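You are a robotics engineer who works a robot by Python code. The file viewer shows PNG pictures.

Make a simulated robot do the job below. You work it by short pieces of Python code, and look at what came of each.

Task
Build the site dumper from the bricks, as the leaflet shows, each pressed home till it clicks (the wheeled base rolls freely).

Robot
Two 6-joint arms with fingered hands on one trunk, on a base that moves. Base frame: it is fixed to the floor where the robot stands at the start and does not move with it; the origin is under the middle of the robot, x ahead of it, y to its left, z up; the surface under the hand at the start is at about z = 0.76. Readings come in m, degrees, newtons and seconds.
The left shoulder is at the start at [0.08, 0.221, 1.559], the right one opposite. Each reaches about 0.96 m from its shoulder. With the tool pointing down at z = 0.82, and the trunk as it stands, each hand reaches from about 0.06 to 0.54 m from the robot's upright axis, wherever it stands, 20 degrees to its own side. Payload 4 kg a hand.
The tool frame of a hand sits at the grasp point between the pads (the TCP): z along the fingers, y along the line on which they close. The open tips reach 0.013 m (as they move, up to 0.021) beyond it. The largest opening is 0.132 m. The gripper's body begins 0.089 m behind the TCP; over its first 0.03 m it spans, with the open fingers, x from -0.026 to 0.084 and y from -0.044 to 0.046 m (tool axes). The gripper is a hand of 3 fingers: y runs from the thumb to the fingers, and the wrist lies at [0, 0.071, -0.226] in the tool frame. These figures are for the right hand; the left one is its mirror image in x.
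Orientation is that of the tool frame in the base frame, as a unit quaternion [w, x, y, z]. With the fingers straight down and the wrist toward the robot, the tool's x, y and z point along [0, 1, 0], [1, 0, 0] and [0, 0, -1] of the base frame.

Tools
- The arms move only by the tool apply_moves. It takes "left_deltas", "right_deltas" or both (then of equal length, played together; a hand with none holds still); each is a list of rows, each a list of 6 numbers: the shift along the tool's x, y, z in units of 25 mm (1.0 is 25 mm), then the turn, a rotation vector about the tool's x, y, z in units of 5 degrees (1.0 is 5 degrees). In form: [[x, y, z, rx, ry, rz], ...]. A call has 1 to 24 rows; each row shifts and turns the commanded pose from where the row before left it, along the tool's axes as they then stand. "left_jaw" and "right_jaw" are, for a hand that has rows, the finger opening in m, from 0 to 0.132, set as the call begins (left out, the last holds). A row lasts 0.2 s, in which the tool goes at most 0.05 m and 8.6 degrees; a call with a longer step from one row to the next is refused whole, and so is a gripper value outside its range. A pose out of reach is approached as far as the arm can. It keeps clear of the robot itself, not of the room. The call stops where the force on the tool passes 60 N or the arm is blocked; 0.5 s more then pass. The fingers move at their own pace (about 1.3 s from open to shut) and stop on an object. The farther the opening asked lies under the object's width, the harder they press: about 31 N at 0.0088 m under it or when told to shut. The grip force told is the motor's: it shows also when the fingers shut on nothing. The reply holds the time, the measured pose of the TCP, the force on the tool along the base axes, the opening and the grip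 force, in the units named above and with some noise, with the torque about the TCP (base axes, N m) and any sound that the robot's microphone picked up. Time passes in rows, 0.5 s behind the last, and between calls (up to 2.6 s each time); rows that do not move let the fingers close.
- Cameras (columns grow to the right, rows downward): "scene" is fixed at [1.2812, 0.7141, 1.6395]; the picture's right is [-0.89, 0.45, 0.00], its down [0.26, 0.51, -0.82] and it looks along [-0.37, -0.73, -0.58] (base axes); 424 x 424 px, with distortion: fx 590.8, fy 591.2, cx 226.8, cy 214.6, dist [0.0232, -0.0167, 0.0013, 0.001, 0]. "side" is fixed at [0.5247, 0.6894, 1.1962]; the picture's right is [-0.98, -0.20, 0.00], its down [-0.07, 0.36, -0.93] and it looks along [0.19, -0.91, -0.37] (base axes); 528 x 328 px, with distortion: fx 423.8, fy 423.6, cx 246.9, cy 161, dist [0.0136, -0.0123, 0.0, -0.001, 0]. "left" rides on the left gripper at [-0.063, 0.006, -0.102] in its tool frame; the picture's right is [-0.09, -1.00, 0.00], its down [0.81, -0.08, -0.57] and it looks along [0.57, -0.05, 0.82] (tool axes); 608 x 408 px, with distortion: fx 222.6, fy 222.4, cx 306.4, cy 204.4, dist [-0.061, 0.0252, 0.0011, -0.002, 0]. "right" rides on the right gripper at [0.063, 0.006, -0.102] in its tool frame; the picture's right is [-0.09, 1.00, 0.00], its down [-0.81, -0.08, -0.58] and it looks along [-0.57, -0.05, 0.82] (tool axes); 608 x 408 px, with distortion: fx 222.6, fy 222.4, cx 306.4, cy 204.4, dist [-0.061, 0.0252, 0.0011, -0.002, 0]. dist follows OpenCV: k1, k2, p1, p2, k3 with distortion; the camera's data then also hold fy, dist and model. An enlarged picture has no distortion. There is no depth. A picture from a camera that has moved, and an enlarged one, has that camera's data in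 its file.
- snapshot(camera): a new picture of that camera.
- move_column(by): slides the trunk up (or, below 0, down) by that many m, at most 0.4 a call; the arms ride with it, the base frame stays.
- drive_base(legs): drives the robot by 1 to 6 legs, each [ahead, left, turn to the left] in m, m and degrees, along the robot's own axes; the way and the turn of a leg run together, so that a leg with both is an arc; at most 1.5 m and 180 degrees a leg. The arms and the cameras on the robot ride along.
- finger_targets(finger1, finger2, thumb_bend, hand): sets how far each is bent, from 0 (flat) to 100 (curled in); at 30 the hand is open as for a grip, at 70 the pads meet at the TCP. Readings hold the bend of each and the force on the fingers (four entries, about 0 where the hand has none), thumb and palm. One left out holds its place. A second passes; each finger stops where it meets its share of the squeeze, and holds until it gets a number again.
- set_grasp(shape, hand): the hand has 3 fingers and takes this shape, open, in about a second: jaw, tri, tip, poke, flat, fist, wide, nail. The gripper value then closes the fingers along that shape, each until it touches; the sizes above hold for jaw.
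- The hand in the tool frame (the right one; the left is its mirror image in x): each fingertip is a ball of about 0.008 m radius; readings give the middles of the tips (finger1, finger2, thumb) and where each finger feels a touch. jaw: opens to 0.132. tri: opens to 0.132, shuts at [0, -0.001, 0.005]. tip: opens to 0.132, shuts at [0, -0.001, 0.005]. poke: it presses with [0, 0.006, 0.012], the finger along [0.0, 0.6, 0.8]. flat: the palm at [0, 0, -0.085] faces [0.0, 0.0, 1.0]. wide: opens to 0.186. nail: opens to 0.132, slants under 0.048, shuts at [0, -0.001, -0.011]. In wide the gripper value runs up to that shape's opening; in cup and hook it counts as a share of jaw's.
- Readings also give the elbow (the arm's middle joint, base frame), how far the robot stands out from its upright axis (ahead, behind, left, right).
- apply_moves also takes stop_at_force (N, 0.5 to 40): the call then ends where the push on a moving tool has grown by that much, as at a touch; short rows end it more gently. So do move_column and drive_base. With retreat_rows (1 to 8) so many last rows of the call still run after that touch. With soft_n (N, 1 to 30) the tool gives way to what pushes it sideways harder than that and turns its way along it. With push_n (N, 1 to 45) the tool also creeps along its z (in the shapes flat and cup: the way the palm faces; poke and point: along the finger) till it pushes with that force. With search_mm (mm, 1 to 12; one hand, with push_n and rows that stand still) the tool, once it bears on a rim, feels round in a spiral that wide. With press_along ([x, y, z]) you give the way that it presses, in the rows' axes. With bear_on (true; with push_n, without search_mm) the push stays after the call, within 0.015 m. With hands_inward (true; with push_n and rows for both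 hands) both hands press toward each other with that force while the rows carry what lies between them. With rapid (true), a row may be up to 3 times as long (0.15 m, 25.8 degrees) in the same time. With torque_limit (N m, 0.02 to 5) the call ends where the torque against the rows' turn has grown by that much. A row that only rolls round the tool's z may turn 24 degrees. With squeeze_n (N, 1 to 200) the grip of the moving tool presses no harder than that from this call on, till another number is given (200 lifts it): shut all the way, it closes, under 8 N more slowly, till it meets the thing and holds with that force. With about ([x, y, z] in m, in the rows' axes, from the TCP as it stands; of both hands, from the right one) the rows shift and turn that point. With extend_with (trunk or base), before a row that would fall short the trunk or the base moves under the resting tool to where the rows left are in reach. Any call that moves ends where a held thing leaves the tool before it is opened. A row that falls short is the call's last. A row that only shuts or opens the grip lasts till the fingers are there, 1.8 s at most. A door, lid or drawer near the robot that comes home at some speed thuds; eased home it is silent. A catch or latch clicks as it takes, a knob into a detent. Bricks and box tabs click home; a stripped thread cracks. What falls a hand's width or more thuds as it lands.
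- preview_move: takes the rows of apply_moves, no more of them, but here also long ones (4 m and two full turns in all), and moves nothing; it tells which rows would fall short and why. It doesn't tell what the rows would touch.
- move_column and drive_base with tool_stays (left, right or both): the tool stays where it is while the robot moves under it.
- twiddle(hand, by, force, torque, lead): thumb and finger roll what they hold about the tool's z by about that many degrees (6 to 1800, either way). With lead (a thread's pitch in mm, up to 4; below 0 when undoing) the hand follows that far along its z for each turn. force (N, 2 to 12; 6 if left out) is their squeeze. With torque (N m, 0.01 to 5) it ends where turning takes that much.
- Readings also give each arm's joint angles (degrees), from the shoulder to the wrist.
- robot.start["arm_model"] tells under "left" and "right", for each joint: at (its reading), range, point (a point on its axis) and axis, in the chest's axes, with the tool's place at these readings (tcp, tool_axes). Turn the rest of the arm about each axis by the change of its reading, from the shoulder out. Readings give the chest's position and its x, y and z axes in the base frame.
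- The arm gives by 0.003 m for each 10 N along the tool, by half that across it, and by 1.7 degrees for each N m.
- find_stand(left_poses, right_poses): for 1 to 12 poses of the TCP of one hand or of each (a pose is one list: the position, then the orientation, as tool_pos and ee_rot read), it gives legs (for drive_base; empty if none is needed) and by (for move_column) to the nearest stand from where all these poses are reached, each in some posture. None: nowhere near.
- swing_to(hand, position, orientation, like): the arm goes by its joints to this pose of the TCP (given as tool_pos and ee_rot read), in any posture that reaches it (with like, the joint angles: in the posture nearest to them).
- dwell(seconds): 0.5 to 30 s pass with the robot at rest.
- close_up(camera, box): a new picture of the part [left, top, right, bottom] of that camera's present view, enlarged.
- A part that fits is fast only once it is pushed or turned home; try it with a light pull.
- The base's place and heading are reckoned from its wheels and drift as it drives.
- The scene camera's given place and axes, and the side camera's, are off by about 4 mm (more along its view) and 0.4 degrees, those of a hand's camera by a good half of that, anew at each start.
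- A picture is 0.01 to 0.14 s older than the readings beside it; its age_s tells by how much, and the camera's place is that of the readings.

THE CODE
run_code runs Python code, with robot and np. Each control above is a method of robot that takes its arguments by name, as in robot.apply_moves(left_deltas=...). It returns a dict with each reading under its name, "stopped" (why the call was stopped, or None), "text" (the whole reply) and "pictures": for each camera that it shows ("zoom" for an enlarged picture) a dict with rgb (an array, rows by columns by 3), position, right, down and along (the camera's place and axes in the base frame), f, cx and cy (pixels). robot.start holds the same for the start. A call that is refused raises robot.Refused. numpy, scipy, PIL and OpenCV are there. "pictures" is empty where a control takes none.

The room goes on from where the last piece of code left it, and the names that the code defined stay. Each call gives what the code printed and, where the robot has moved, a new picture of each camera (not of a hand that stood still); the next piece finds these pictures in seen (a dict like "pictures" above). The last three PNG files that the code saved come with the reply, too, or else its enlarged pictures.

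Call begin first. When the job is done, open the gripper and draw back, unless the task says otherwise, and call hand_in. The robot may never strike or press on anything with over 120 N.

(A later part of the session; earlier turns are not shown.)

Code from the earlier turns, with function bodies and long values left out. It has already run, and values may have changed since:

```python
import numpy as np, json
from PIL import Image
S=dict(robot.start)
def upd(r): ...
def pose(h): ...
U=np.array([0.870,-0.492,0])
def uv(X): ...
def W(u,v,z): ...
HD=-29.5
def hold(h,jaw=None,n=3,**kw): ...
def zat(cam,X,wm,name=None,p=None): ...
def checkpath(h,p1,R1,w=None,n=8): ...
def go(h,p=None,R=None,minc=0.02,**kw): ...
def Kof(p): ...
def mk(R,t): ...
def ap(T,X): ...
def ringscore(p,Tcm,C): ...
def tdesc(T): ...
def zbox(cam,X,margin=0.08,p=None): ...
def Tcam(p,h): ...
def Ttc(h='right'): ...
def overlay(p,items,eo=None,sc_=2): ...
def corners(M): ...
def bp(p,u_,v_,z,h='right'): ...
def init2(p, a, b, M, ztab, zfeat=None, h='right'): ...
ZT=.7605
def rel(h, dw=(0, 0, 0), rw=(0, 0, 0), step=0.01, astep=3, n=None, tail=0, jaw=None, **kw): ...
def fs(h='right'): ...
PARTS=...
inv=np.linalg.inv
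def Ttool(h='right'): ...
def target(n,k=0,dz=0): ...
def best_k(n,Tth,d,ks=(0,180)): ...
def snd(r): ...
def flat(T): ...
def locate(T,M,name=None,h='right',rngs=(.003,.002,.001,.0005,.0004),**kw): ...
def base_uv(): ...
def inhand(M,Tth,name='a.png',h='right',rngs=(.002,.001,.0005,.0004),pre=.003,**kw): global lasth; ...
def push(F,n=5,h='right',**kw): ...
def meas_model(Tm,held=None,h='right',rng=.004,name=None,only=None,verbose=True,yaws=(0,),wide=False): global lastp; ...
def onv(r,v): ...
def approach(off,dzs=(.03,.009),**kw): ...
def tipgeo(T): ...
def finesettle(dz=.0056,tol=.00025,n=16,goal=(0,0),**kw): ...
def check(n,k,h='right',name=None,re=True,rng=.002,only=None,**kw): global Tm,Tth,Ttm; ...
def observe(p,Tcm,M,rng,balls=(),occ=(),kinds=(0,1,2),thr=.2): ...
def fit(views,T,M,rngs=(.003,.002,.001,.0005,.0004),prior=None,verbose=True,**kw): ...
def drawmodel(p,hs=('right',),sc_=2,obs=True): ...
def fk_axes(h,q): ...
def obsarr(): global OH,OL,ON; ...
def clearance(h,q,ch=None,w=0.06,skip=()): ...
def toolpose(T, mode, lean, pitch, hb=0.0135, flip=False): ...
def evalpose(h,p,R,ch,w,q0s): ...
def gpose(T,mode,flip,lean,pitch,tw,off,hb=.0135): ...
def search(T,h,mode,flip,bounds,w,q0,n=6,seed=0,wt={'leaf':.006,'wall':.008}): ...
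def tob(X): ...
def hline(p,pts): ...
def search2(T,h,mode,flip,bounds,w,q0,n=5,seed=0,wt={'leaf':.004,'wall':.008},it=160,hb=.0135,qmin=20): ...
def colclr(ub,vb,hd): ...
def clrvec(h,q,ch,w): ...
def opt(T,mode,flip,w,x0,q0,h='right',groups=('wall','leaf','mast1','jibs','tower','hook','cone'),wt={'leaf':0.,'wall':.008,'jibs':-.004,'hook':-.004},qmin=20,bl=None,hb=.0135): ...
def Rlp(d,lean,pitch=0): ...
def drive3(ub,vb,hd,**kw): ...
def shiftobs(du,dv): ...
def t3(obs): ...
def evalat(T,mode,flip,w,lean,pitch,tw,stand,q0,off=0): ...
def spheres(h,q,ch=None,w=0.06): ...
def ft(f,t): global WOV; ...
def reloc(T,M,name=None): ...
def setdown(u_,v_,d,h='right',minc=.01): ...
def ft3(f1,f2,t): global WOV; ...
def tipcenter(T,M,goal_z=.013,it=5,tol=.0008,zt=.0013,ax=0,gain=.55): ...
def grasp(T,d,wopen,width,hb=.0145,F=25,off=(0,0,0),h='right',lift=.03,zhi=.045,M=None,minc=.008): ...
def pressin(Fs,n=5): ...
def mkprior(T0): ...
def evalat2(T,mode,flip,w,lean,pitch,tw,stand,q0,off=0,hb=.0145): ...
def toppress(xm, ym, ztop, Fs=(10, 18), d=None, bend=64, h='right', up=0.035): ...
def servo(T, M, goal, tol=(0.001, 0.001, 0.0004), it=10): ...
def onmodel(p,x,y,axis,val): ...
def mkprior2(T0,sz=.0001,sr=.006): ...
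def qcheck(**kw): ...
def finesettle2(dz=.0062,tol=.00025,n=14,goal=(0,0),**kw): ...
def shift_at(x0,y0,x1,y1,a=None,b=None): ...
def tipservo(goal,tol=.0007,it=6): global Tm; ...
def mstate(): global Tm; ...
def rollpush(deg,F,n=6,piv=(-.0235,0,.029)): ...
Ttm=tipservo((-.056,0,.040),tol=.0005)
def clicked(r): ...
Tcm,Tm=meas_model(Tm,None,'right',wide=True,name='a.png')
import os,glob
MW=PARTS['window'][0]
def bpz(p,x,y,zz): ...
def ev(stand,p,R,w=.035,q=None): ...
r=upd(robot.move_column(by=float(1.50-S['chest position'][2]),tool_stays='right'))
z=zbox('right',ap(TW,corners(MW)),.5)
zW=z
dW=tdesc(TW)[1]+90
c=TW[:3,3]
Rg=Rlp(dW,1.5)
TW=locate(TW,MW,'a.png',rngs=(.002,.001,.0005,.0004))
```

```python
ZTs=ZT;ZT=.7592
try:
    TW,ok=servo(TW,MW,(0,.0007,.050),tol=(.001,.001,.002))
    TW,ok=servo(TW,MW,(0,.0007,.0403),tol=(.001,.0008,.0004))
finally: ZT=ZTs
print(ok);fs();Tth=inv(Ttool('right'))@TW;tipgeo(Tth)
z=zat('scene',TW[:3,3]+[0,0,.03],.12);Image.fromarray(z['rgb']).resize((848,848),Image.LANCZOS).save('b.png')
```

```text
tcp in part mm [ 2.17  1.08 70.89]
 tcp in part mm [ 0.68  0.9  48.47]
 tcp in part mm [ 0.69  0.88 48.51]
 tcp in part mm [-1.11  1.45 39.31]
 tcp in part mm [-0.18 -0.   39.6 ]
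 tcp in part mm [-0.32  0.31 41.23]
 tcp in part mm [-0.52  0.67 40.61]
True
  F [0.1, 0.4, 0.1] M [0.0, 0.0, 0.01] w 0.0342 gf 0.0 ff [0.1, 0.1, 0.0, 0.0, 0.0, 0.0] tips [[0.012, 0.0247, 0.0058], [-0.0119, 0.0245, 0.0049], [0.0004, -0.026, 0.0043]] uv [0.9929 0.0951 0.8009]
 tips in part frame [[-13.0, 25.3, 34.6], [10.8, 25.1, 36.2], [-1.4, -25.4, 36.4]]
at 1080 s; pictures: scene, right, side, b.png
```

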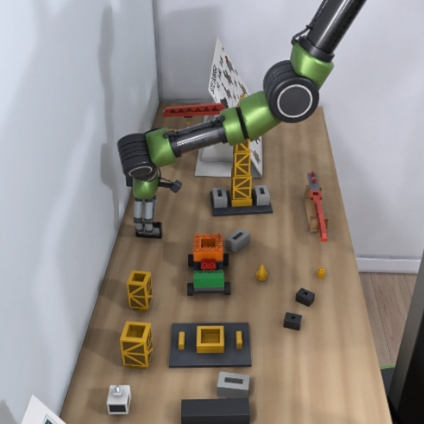

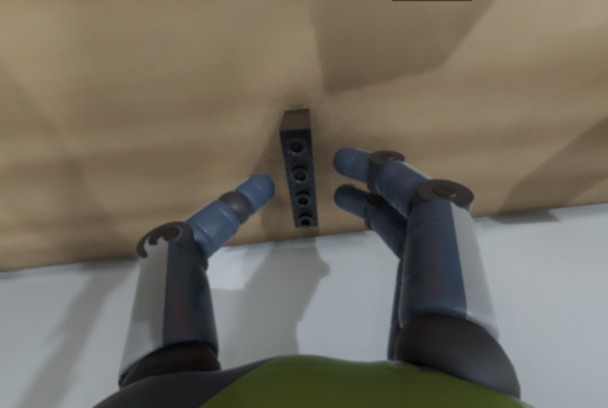

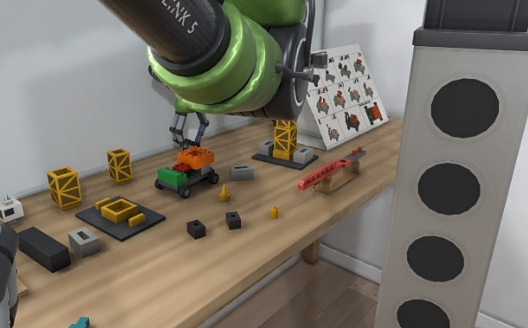

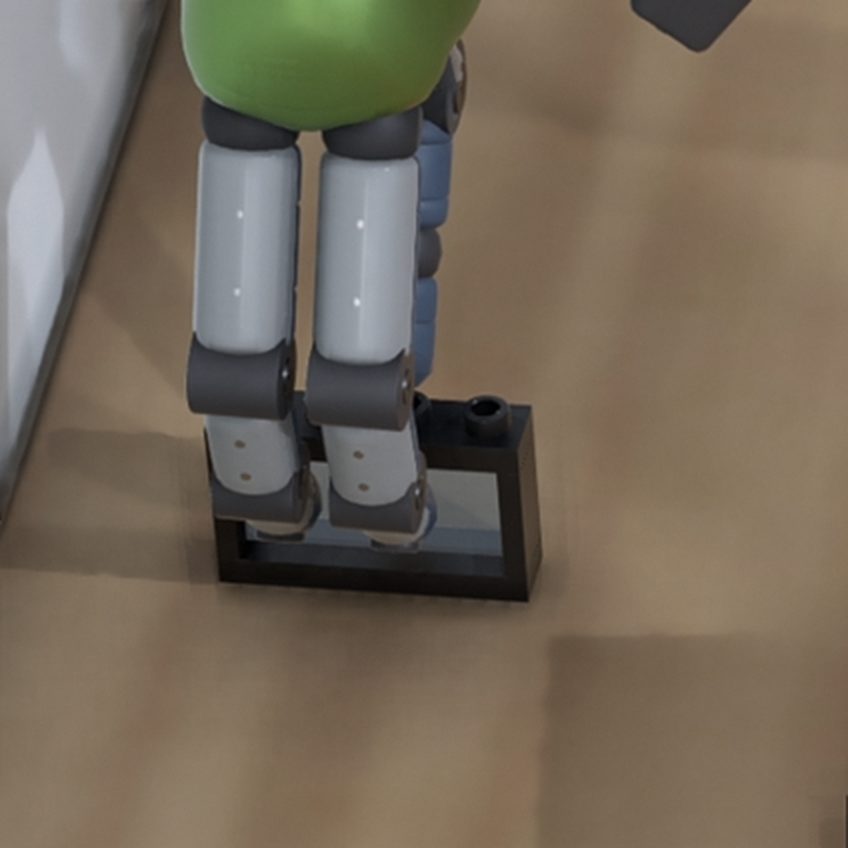

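```python
r=hold('right',.004,8,squeeze_n=6);fs();print(S['right_touch'],snd(r))
r=hold('right',.0,6,squeeze_n=25);fs();print(S['right_touch'],snd(r))
Tth=inhand(MW,Tth,'a.png');tipgeo(Tth)
z=zat('scene',TW[:3,3]+[0,0,.03],.12);Image.fromarray(z['rgb']).resize((848,848),Image.LANCZOS).save('b.png')
```

```text
F [-0.6, 0.2, -0.5] M [0.02, -0.03, -0.03] w 0.0131 gf 5.9 ff [2.2, 3.2, 0.1, 0.1, 5.3, 0.0] tips [[0.0126, 0.0146, 0.0045], [-0.0117, 0.0132, 0.0052], [0.0003, -0.0145, 0.0027]] uv [0.9929 0.0951 0.8009]
[[0.0114, 0.0075, 0.0047], [-0.0103, 0.0071, 0.0047], [-0.0004, -0.0075, 0.0043]] []
  F [-0.5, -0.1, 0.8] M [0.02, 0.01, 0.01] w 0.0123 gf 24.7 ff [10.7, 12.0, 0.1, 0.1, 22.6, 0.0] tips [[0.012, 0.0141, 0.0059], [-0.0125, 0.0112, 0.0055], [-0.0002, -0.0141, 0.0032]] uv [0.9929 0.0951 0.8009]
[[0.0118, 0.0076, 0.0041], [-0.0113, 0.0065, 0.0057], [-0.0001, -0.0087, 0.0031]] []
 fit: edges [166] studs [4] inl 0.96 grow -0.11
in hand mm [ 1.46 -1.84 39.59] z axis [-0.052  0.063 -0.997] x axis [-0.998 -0.05   0.049]
 tips in part frame [[-13.0, 13.2, 34.0], [11.6, 11.4, 35.5], [0.5, -14.5, 35.6]]
at 1084 s; pictures: scene, right, side, a.png, b.png
```

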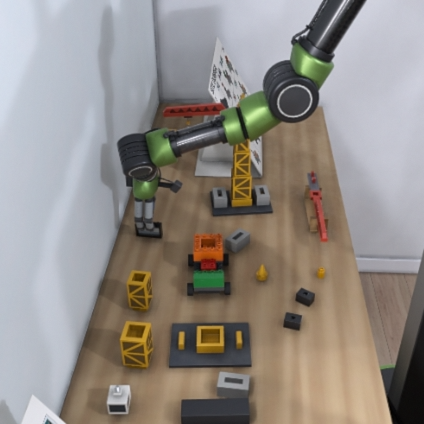

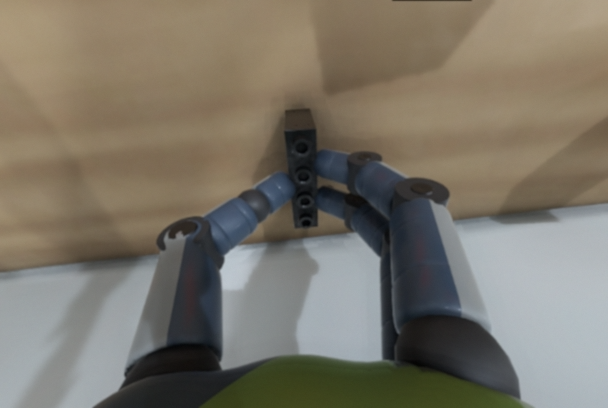

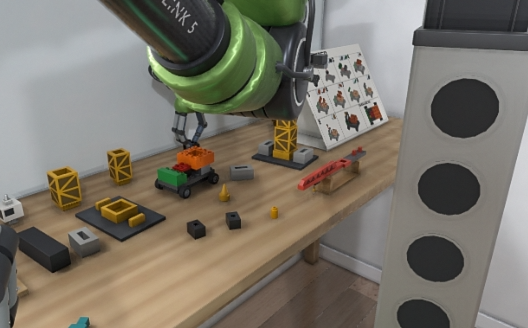

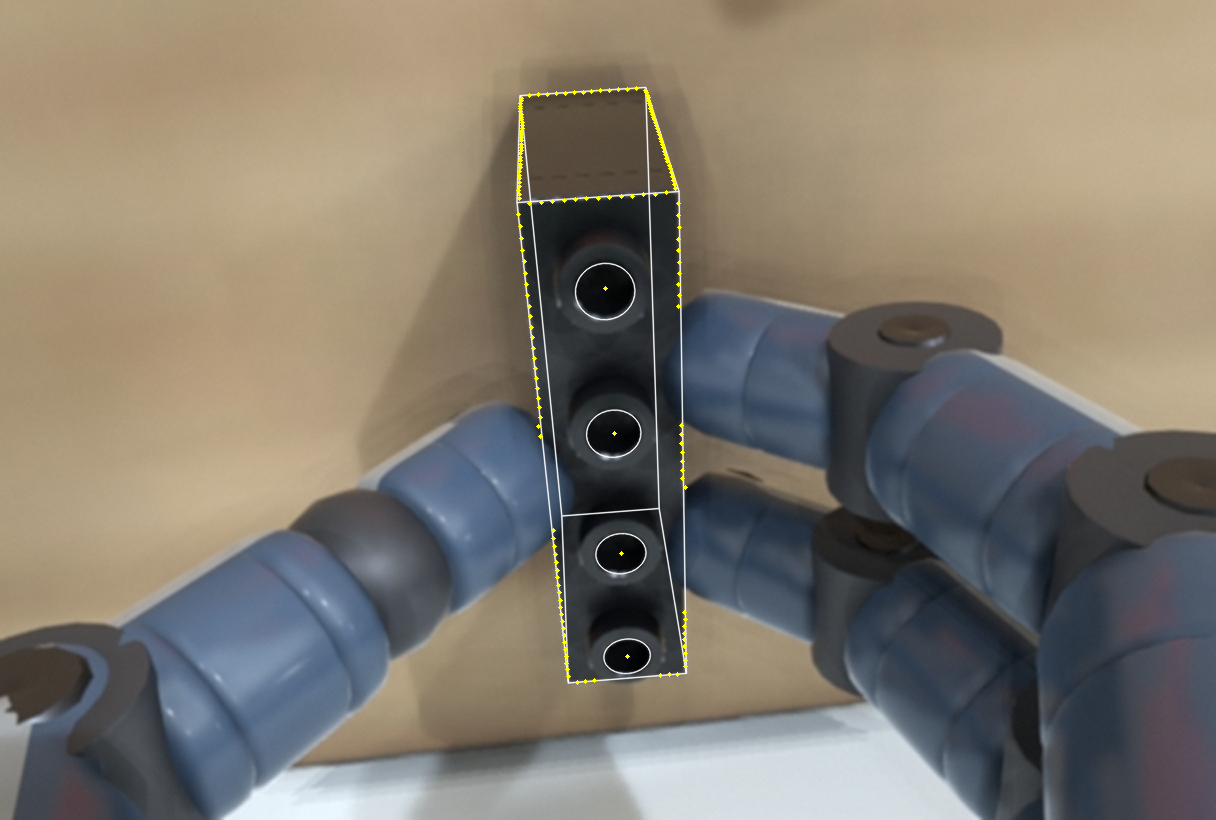

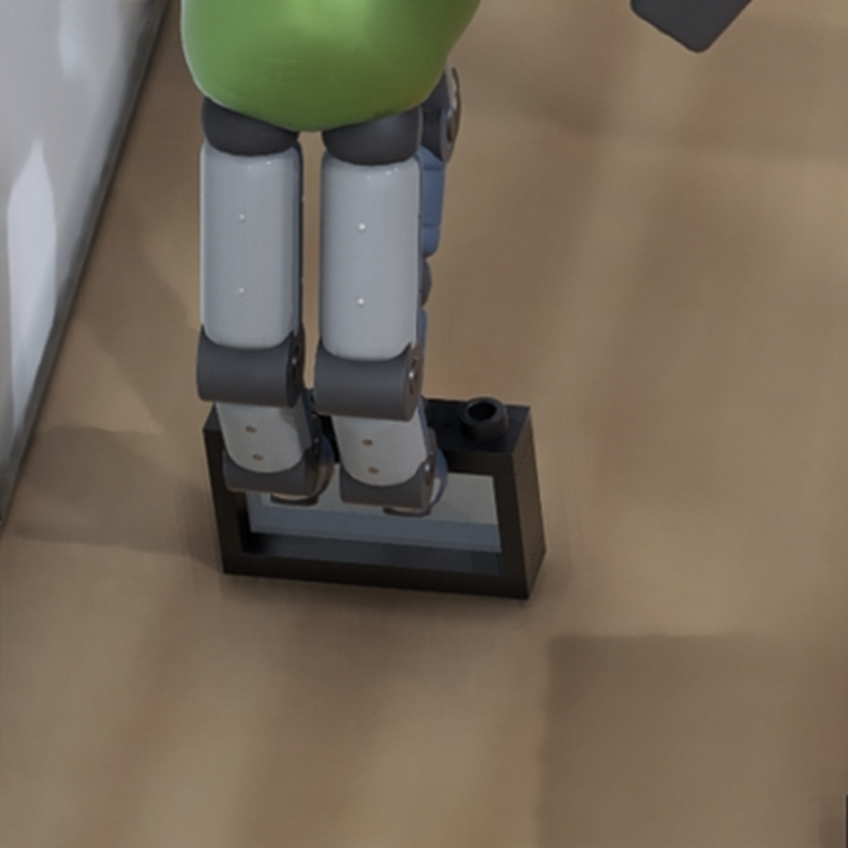

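```python
r=rel('right',[0,0,.03]-U*.004,step=.008,tail=2);fs();print(snd(r))
Tth=inhand(MW,Tth,None)
r=rel('right',[0,0,.055]-U*.03,step=.012,tail=2);fs();print(snd(r))
Tth=inhand(MW,Tth,'a.png');tipgeo(Tth)
cur='window';k=best_k(cur,Tth,94);print(k)
Tg=flat(Tm)@target(cur,k,.04)@inv(Tth);print(uv(Tg[:3,3]),Tg[:3,2].round(3),checkpath('right',Tg[:3,3],Tg[:3,:3],w=.015),uv(pose('right')[0]))
```

```text
F [-1.2, 1.2, -0.7] M [0.0, -0.01, -0.04] w 0.0123 gf 25.1 ff [10.7, 12.0, 0.0, 0.1, 22.7, 0.0] tips [[0.012, 0.0141, 0.0059], [-0.0125, 0.0112, 0.0055], [-0.0002, -0.0141, 0.0032]] uv [0.989  0.0956 0.8289]
[]
 fit: edges [167] studs [4] inl 0.97 grow -0.12
in hand mm [ 1.49 -1.83 39.3 ] z axis [-0.045  0.063 -0.997] x axis [-0.998 -0.05   0.042]
  F [-0.1, 0.0, -0.2] M [0.01, -0.03, -0.01] w 0.0123 gf 25.6 ff [10.8, 12.0, 0.0, 0.1, 22.6, 0.0] tips [[0.012, 0.0141, 0.0059], [-0.0125, 0.0112, 0.0055], [-0.0002, -0.0141, 0.0032]] uv [0.9595 0.0943 0.8859]
[]
 fit: edges [167] studs [4] inl 0.97 grow -0.10
in hand mm [ 1.4  -1.83 39.38] z axis [-0.043  0.063 -0.997] x axis [-0.998 -0.049  0.04 ]
 tips in part frame [[-12.7, 13.2, 33.9], [11.9, 11.5, 35.2], [0.8, -14.5, 35.4]]
0
[0.8365 0.2875 0.8904] [ 0.064  0.041 -0.997] ((0.087, 'jibs', 'palm'), 4.61836760178608e-09, array([ -22.0873,    0.9993,    0.    ,   94.6903,  -34.2364, -110.5419,  -66.716 ])) [0.9595 0.0943 0.8859]
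at 1087 s; pictures: scene, right, side, a.png
```

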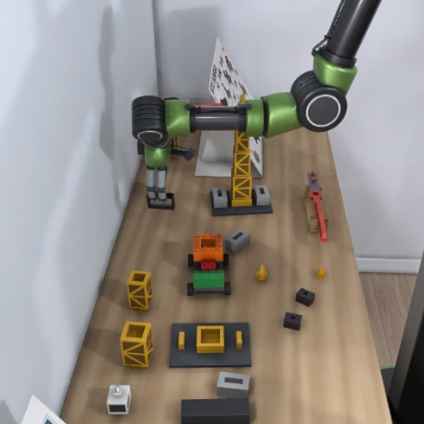

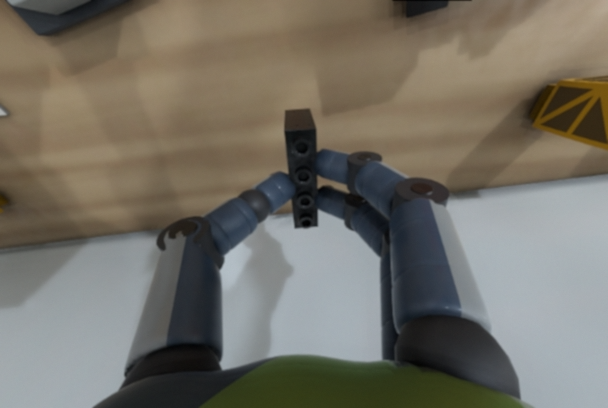

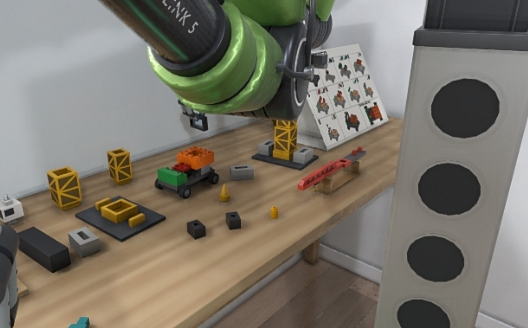

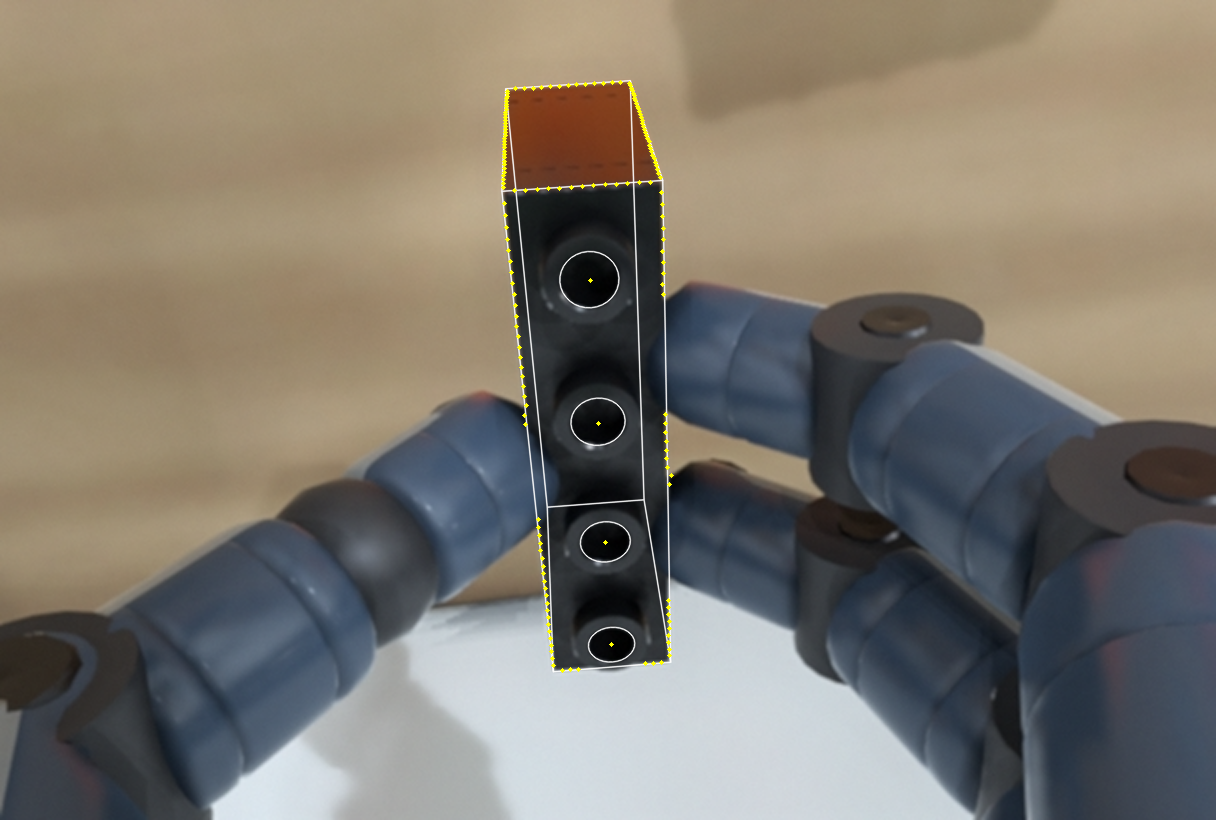

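```python
T0w=Tth.copy();PR=mkprior(Tth)
go('right',W(.915,.27,.902),Tg[:3,:3],minc=.02,step=.02)
go('right',Tg[:3,3]+[0,0,.004],Tg[:3,:3],minc=.02,step=.012);hold('right',None,2)
Tth=inhand(MW,Tth,'a.png',prior=PR)
Tcm,Tm=meas_model(Tm,(inv(Ttc())@Tth,MW),'right',.007,'b.png',wide=True)
E=check(cur,k,re=False)
```

```text
right t 1090.1 p [ 0.9309 -0.2138  0.9023] z [ 0.062  0.045 -0.997] yaw_y 67.45 F [0.3, 0.3, -0.8] w 0.0124 gf 25.0 stop None
right t 1092.1 p [ 0.8708 -0.1618  0.8945] z [ 0.069  0.037 -0.997] yaw_y 67.11 F [-0.1, 0.3, -0.4] w 0.0124 gf 24.6 stop None
 fit: edges [163] studs [4] inl 0.95 grow -0.02
in hand mm [ 1.4  -1.74 39.42] z axis [-0.049  0.052 -0.997] x axis [-0.998 -0.042  0.047]
 wide search: shift mm [1.5 1.5 0. ] yaw 0 score 3.44 vs 2.09
 model: studs 16 / 19 err 0.2 0.62 [0.8403 0.2484 0.791 ] -86.44 [-0.003  0.001  1.   ] 
 brick vs seat: pos mm [-0.42  0.99 43.09] rot deg [0.55 0.15 0.53]
at 1093 s; pictures: scene, right, side, a.png, b.png
```

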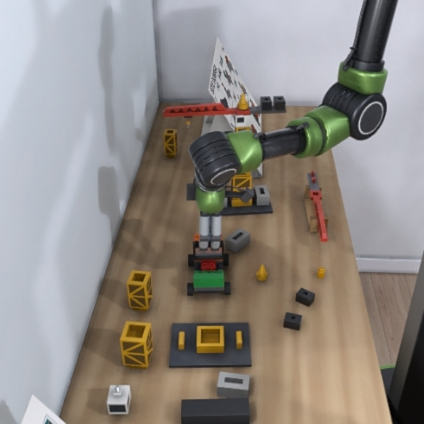

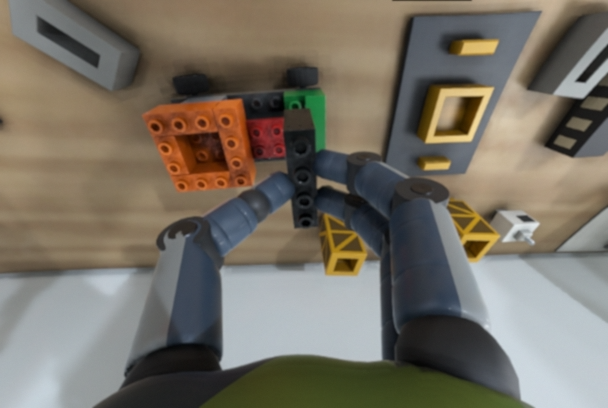

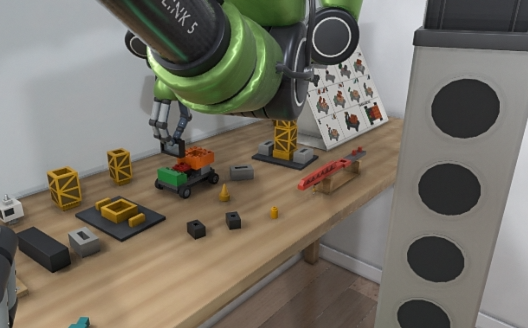

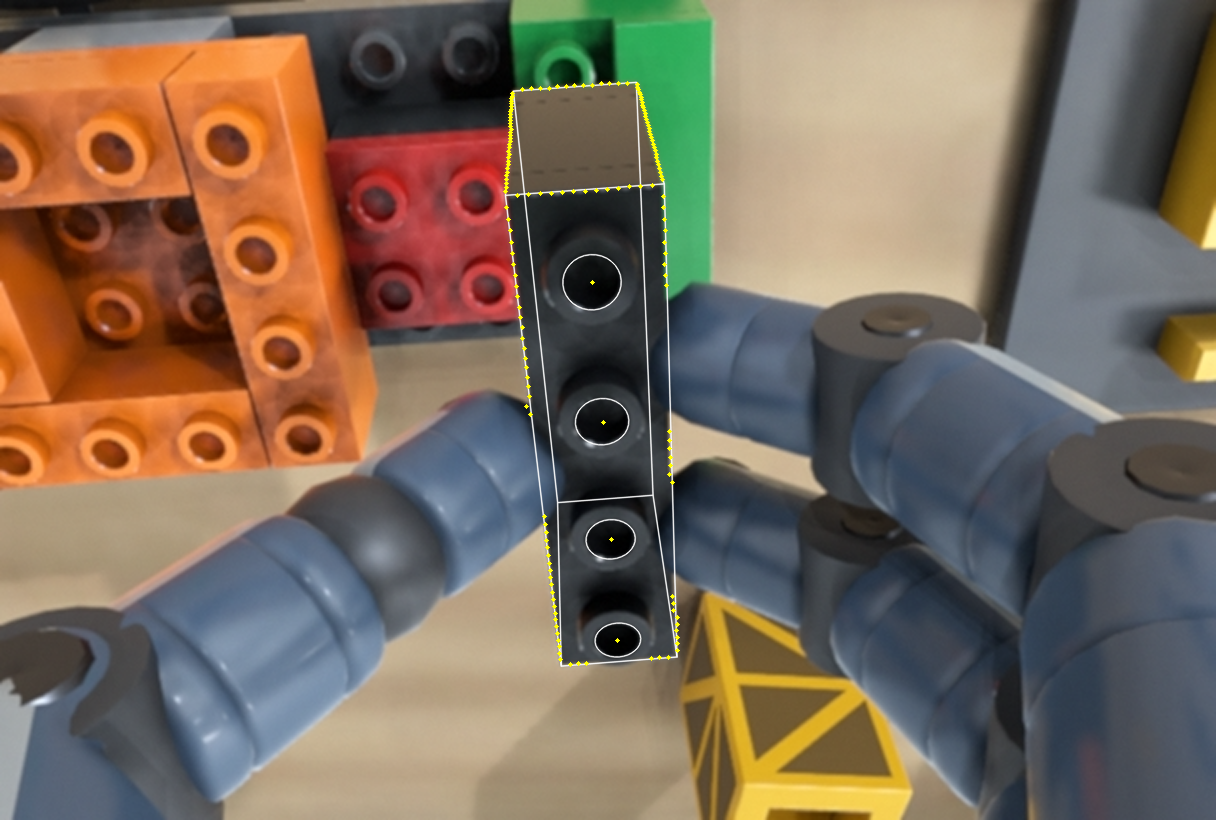

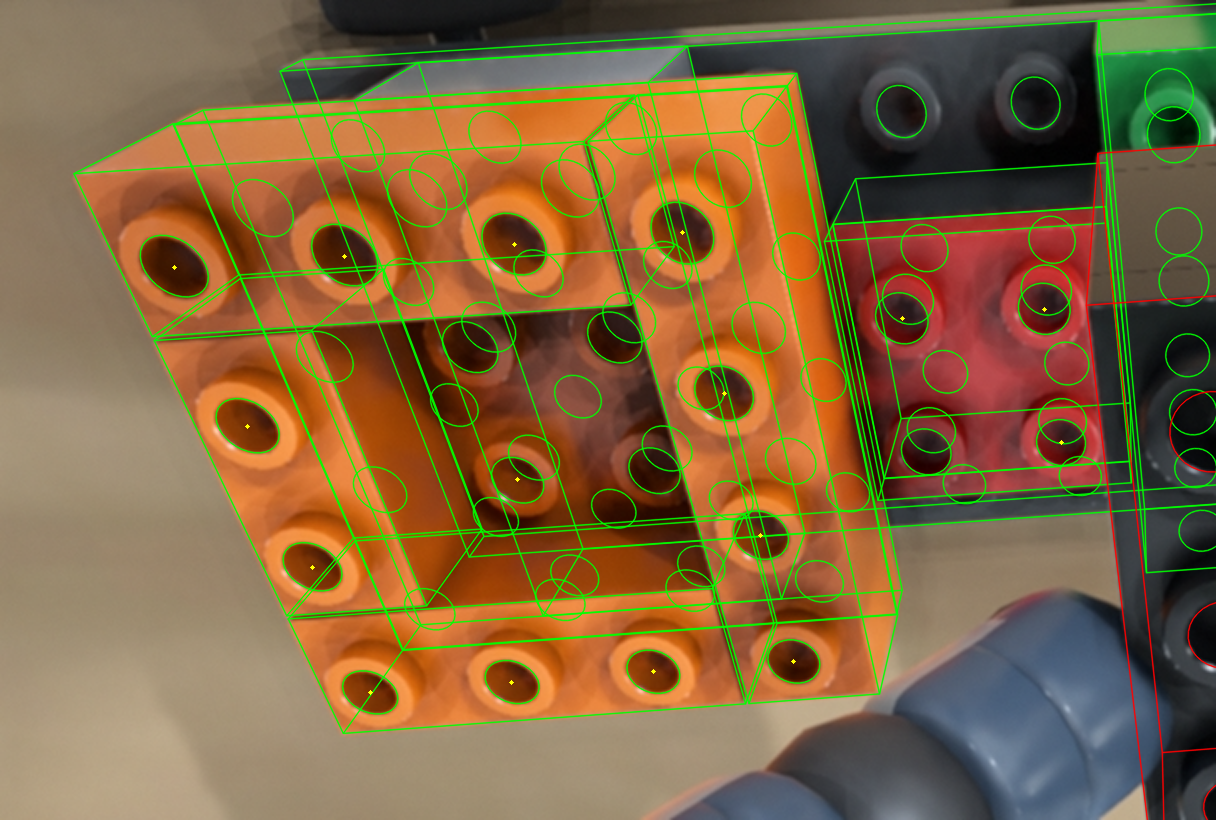

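```python
E=approach((0,0,0),(.024,.013),prior=PR)
E,ok=finesettle(.0085,.00025,prior=PR);print(ok)
E=check(cur,k,name='b.png',prior=PR)
z=zat('side',ap(Tm,np.array([-.04,0,.035])),.12);Image.fromarray(z['rgb']).resize((1056,656),Image.LANCZOS).save('c.png')
```

```text
brick vs seat: pos mm [-0.35  1.   43.13] rot deg [0.54 0.34 0.49]
 fit: edges [163] studs [4] inl 0.94 grow -0.01
in hand mm [ 1.41 -1.8  39.48] z axis [-0.05   0.053 -0.997] x axis [-0.998 -0.043  0.048]
 model: studs 14 / 16 err 0.32 1.38 [0.8408 0.248  0.791 ] -86.33 [-0.     0.002  1.   ] 
 brick vs seat: pos mm [ 0.63 -1.26 23.39] rot deg [-0.02 -0.11 -0.41]
 fit: edges [163] studs [4] inl 0.93 grow 0.02
in hand mm [ 1.4  -1.62 39.46] z axis [-0.05   0.048 -0.998] x axis [-0.998 -0.041  0.048]
 model: studs 12 / 16 err 0.18 0.96 [0.8409 0.2472 0.7921] -86.3 [-0.001  0.002  1.   ] FEW STUDS!
 brick vs seat: pos mm [-1.16 -0.63 14.56] rot deg [0.27 0.11 0.17]
 brick vs seat: pos mm [-1.16 -0.58 14.74] rot deg [0.37 0.05 0.18]
 brick vs seat: pos mm [-0.59 -0.87  8.25] rot deg [0.17 0.3  0.15]
 brick vs seat: pos mm [0.27 0.39 8.19] rot deg [0.31 0.08 0.16]
 brick vs seat: pos mm [-0.09  0.36  8.15] rot deg [0.21 0.22 0.16]
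 brick vs seat: pos mm [-0.35  0.15  7.6 ] rot deg [0.25 0.18 0.17]
 brick vs seat: pos mm [ 0.32 -0.1   8.04] rot deg [0.2  0.28 0.16]
 brick vs seat: pos mm [ 0.46 -0.12  8.  ] rot deg [0.21 0.17 0.18]
 brick vs seat: pos mm [0.22 0.39 8.35] rot deg [0.24 0.12 0.16]
 brick vs seat: pos mm [-0.01  0.47  7.93] rot deg [0.21 0.21 0.18]
 brick vs seat: pos mm [-0.31  0.22  8.42] rot deg [0.23 0.24 0.16]
 brick vs seat: pos mm [-0.32  0.23  8.42] rot deg [0.24 0.19 0.19]
 brick vs seat: pos mm [-0.29  0.25  8.44] rot deg [0.23 0.23 0.16]
 brick vs seat: pos mm [0.5  0.05 7.91] rot deg [0.25 0.2  0.17]
 brick vs seat: pos mm [ 0.33 -0.08  8.41] rot deg [0.23 0.23 0.16]
 brick vs seat: pos mm [ 0.24 -0.17  8.36] rot deg [0.22 0.21 0.18]
 brick vs seat: pos mm [ 0.32 -0.19  8.31] rot deg [0.22 0.14 0.2 ]
 brick vs seat: pos mm [ 0.32 -0.2   8.27] rot deg [0.2  0.19 0.18]
False
 fit: edges [164] studs [4] inl 0.91 grow 0.02
in hand mm [ 1.39 -1.51 39.33] z axis [-0.047  0.04  -0.998] x axis [-0.998 -0.045  0.046]
 model: studs 14 / 16 err 0.31 0.8 [0.8403 0.248  0.7919] -86.32 [-0.003  0.003  1.   ] 
 brick vs seat: pos mm [ 0.24 -0.03  8.54] rot deg [ 0.69  0.1  -0.1 ]
at 1107 s; pictures: scene, right, side, a.png, b.png, c.png
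```

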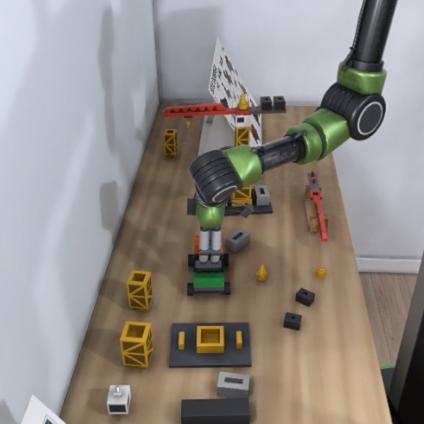

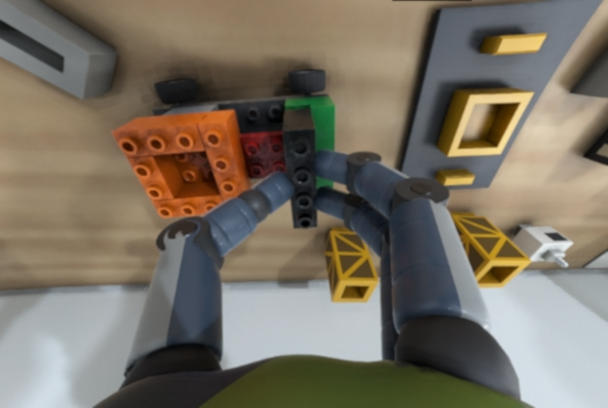

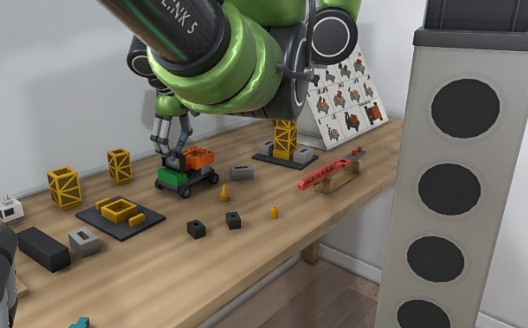

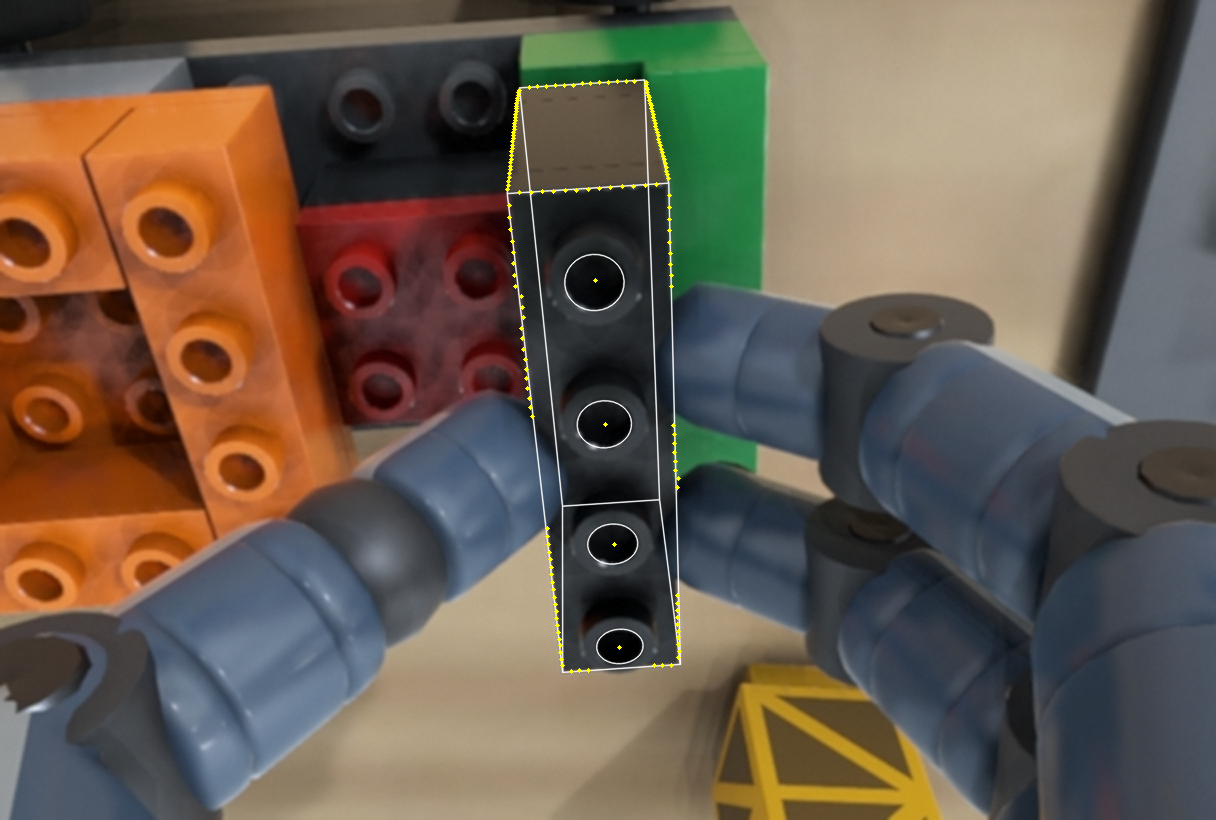

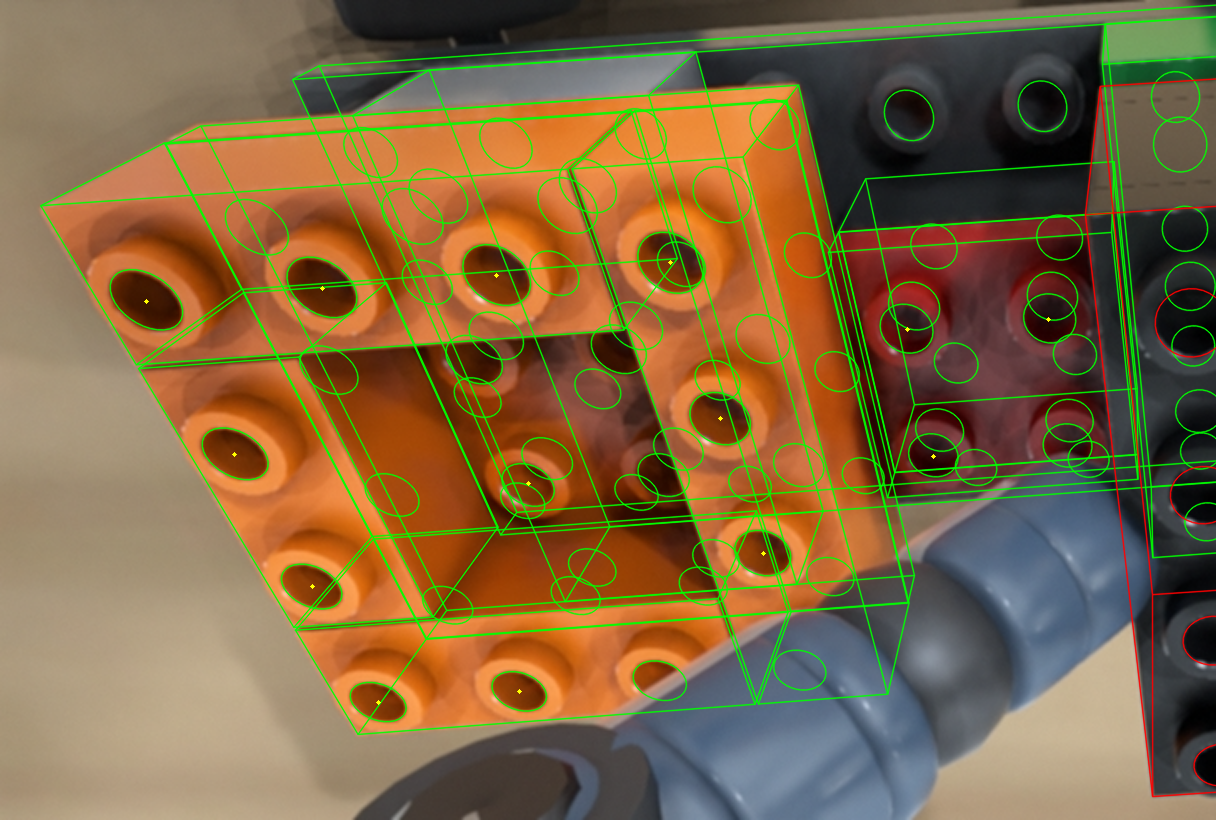

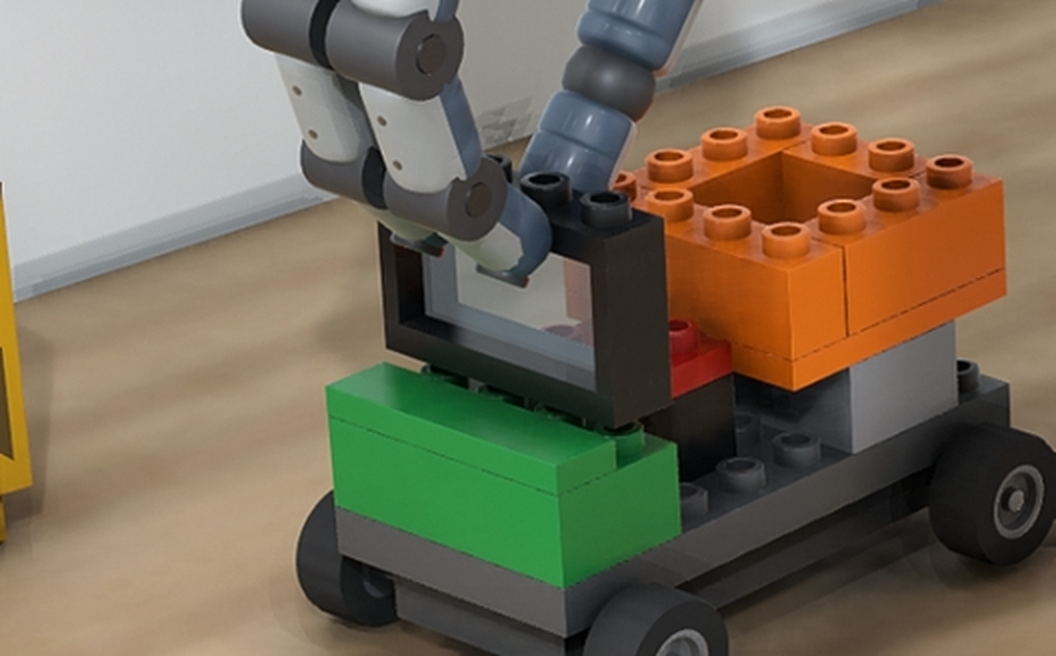

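```python
def camT(p): return mk(np.array([p['right'],p['down'],p['along']]).T,np.array(p['position']))
def fixedview(cam,names,extra=None,name='c.png',wm=.10,ctr=(-.04,0,.035),sc_=2):
    p=zat(cam,ap(Tm,np.array(ctr)),wm);Tcm=inv(camT(p))@flat(Tm)
    P=np.concatenate([ap(PARTS[n][1],PARTS[n][0]['studs']) for n in names]);K=Kof(p)
    # shift in the picture plane that best lays the stud holes on the picture
    best=(-1,None);Rm=Tcm[:3,:3].T
    for rng,st_ in((.008,.0004),(.0005,.0001)):
        a=np.arange(-rng,rng+1e-6,st_);G=np.stack(np.meshgrid(a,a),-1).reshape(-1,2);G=np.c_[G,0*G[:,0]]@Rm.T
        tot=sum(np.maximum(ringscore(p,Tcm,s+G),0)**2 for s in P);Tcm=Tcm@mk(np.eye(3),G[tot.argmax()])
    it=[(Tcm@PARTS[n][1],PARTS[n][0],(255,255,0)) for n in names+['green','tile']]
    if extra: it.append((Tcm@extra[0],extra[1],(255,0,0)))
    Image.fromarray(overlay(p,it,None,sc_)).save(name);return p,Tcm
p_,Tcm_=fixedview('side',['o4','o3a','o3b','o2'],(inv(Ttm)@Tth,MW),'c.png',.10,sc_=3)
p2_,Tcm2_=fixedview('scene',['o4','o3a','o3b','o2'],(inv(Ttm)@Tth,MW),'b.png',.10,sc_=3)
```

```text
at 1107 s; pictures: c.png, b.png
```

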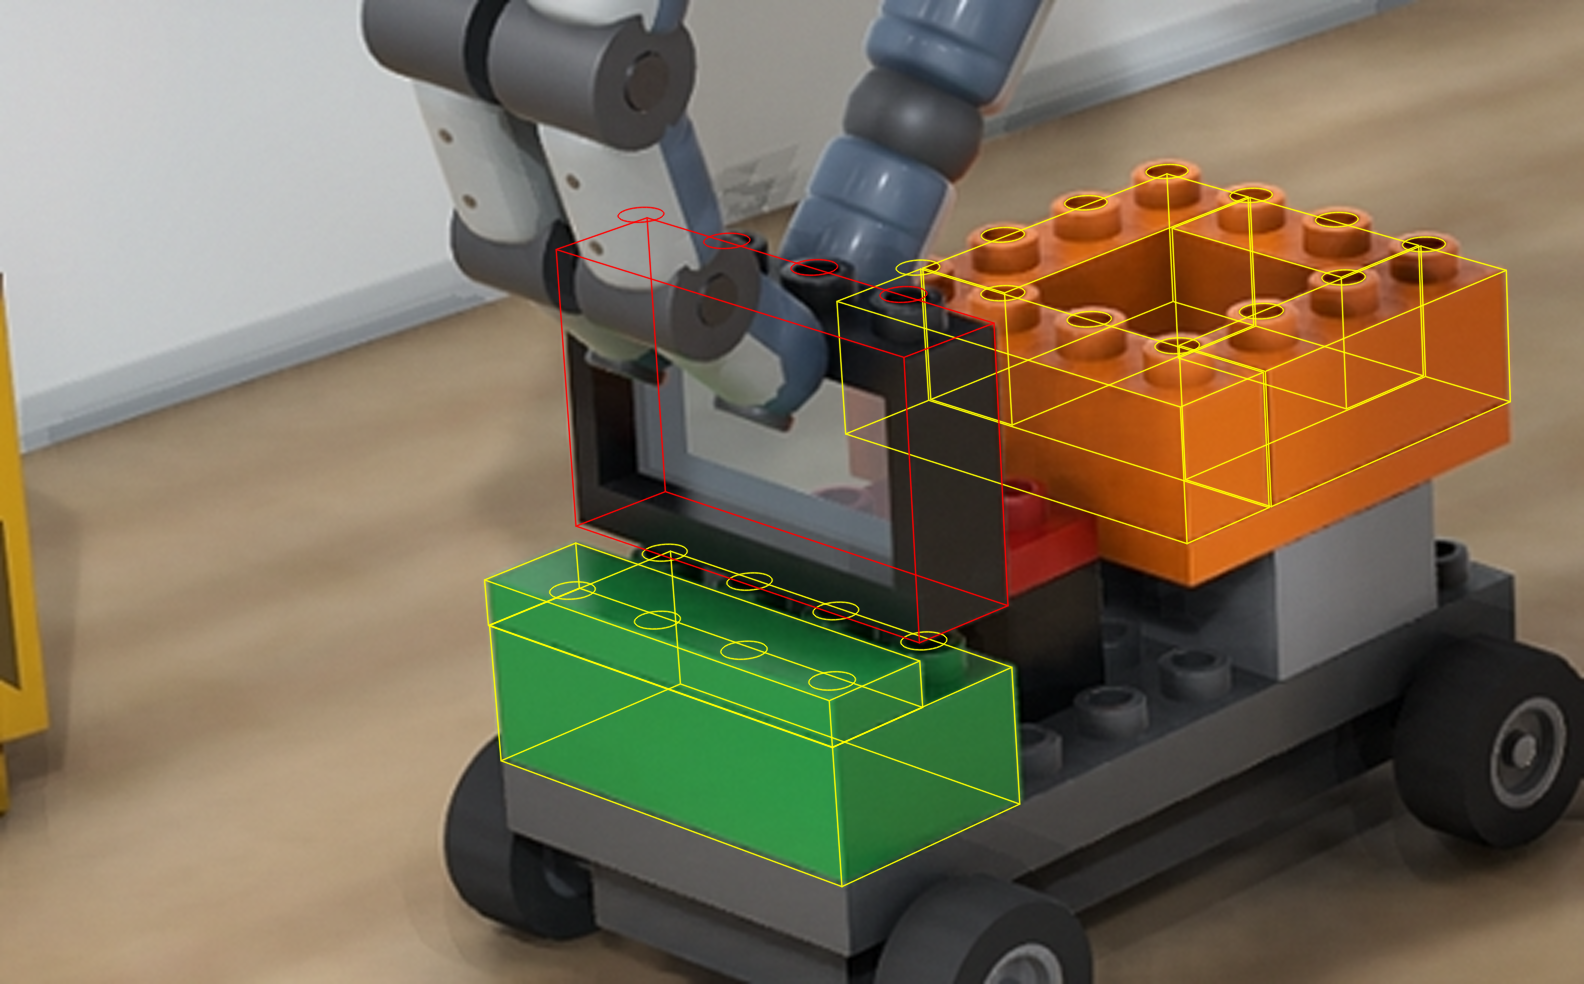

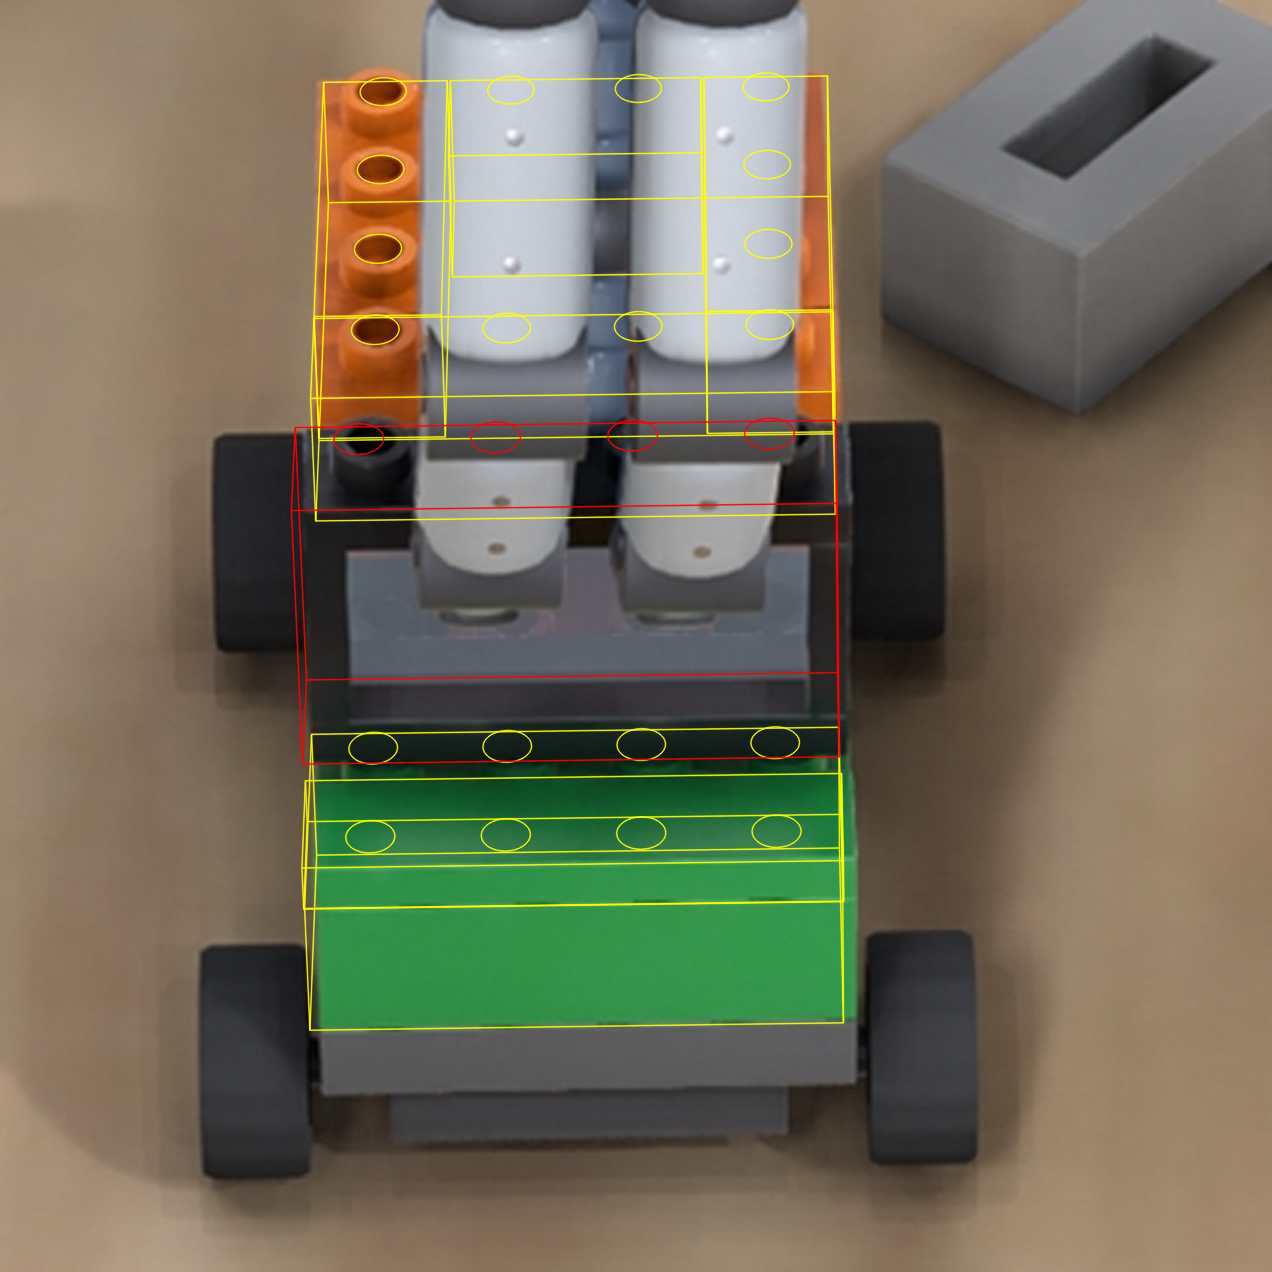

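```python
r=push(3);fs()
E=check(cur,k,name='b.png',prior=PR)
z=zat('side',ap(Tm,np.array([-.04,0,.035])),.12);Image.fromarray(z['rgb']).resize((1056,656),Image.LANCZOS).save('c.png');os.remove('b.png')
```

```text
push 3 z 0.8545 F [-0.2, 1.3, -0.2] w 0.013 []
  F [-0.2, 1.3, -0.2] M [-0.01, -0.03, -0.01] w 0.013 gf 24.7 ff [11.5, 13.2, 0.1, 0.0, 24.8, 0.1] tips [[0.0117, 0.0134, 0.0034], [-0.0125, 0.0112, 0.0055], [-0.0002, -0.0141, 0.0032]] uv [0.8367 0.2868 0.8545]
 fit: edges [164] studs [4] inl 0.93 grow 0.01
in hand mm [ 1.39 -1.46 39.1 ] z axis [-0.046  0.038 -0.998] x axis [-0.998 -0.044  0.044]
 model: studs 14 / 16 err 0.34 0.89 [0.8396 0.2476 0.7914] -86.37 [-0.004  0.002  1.   ] 
 brick vs seat: pos mm [-0.4   0.    4.31] rot deg [ 0.76  0.01 -0.04]
at 1108 s; pictures: scene, right, side, a.png, c.png
```

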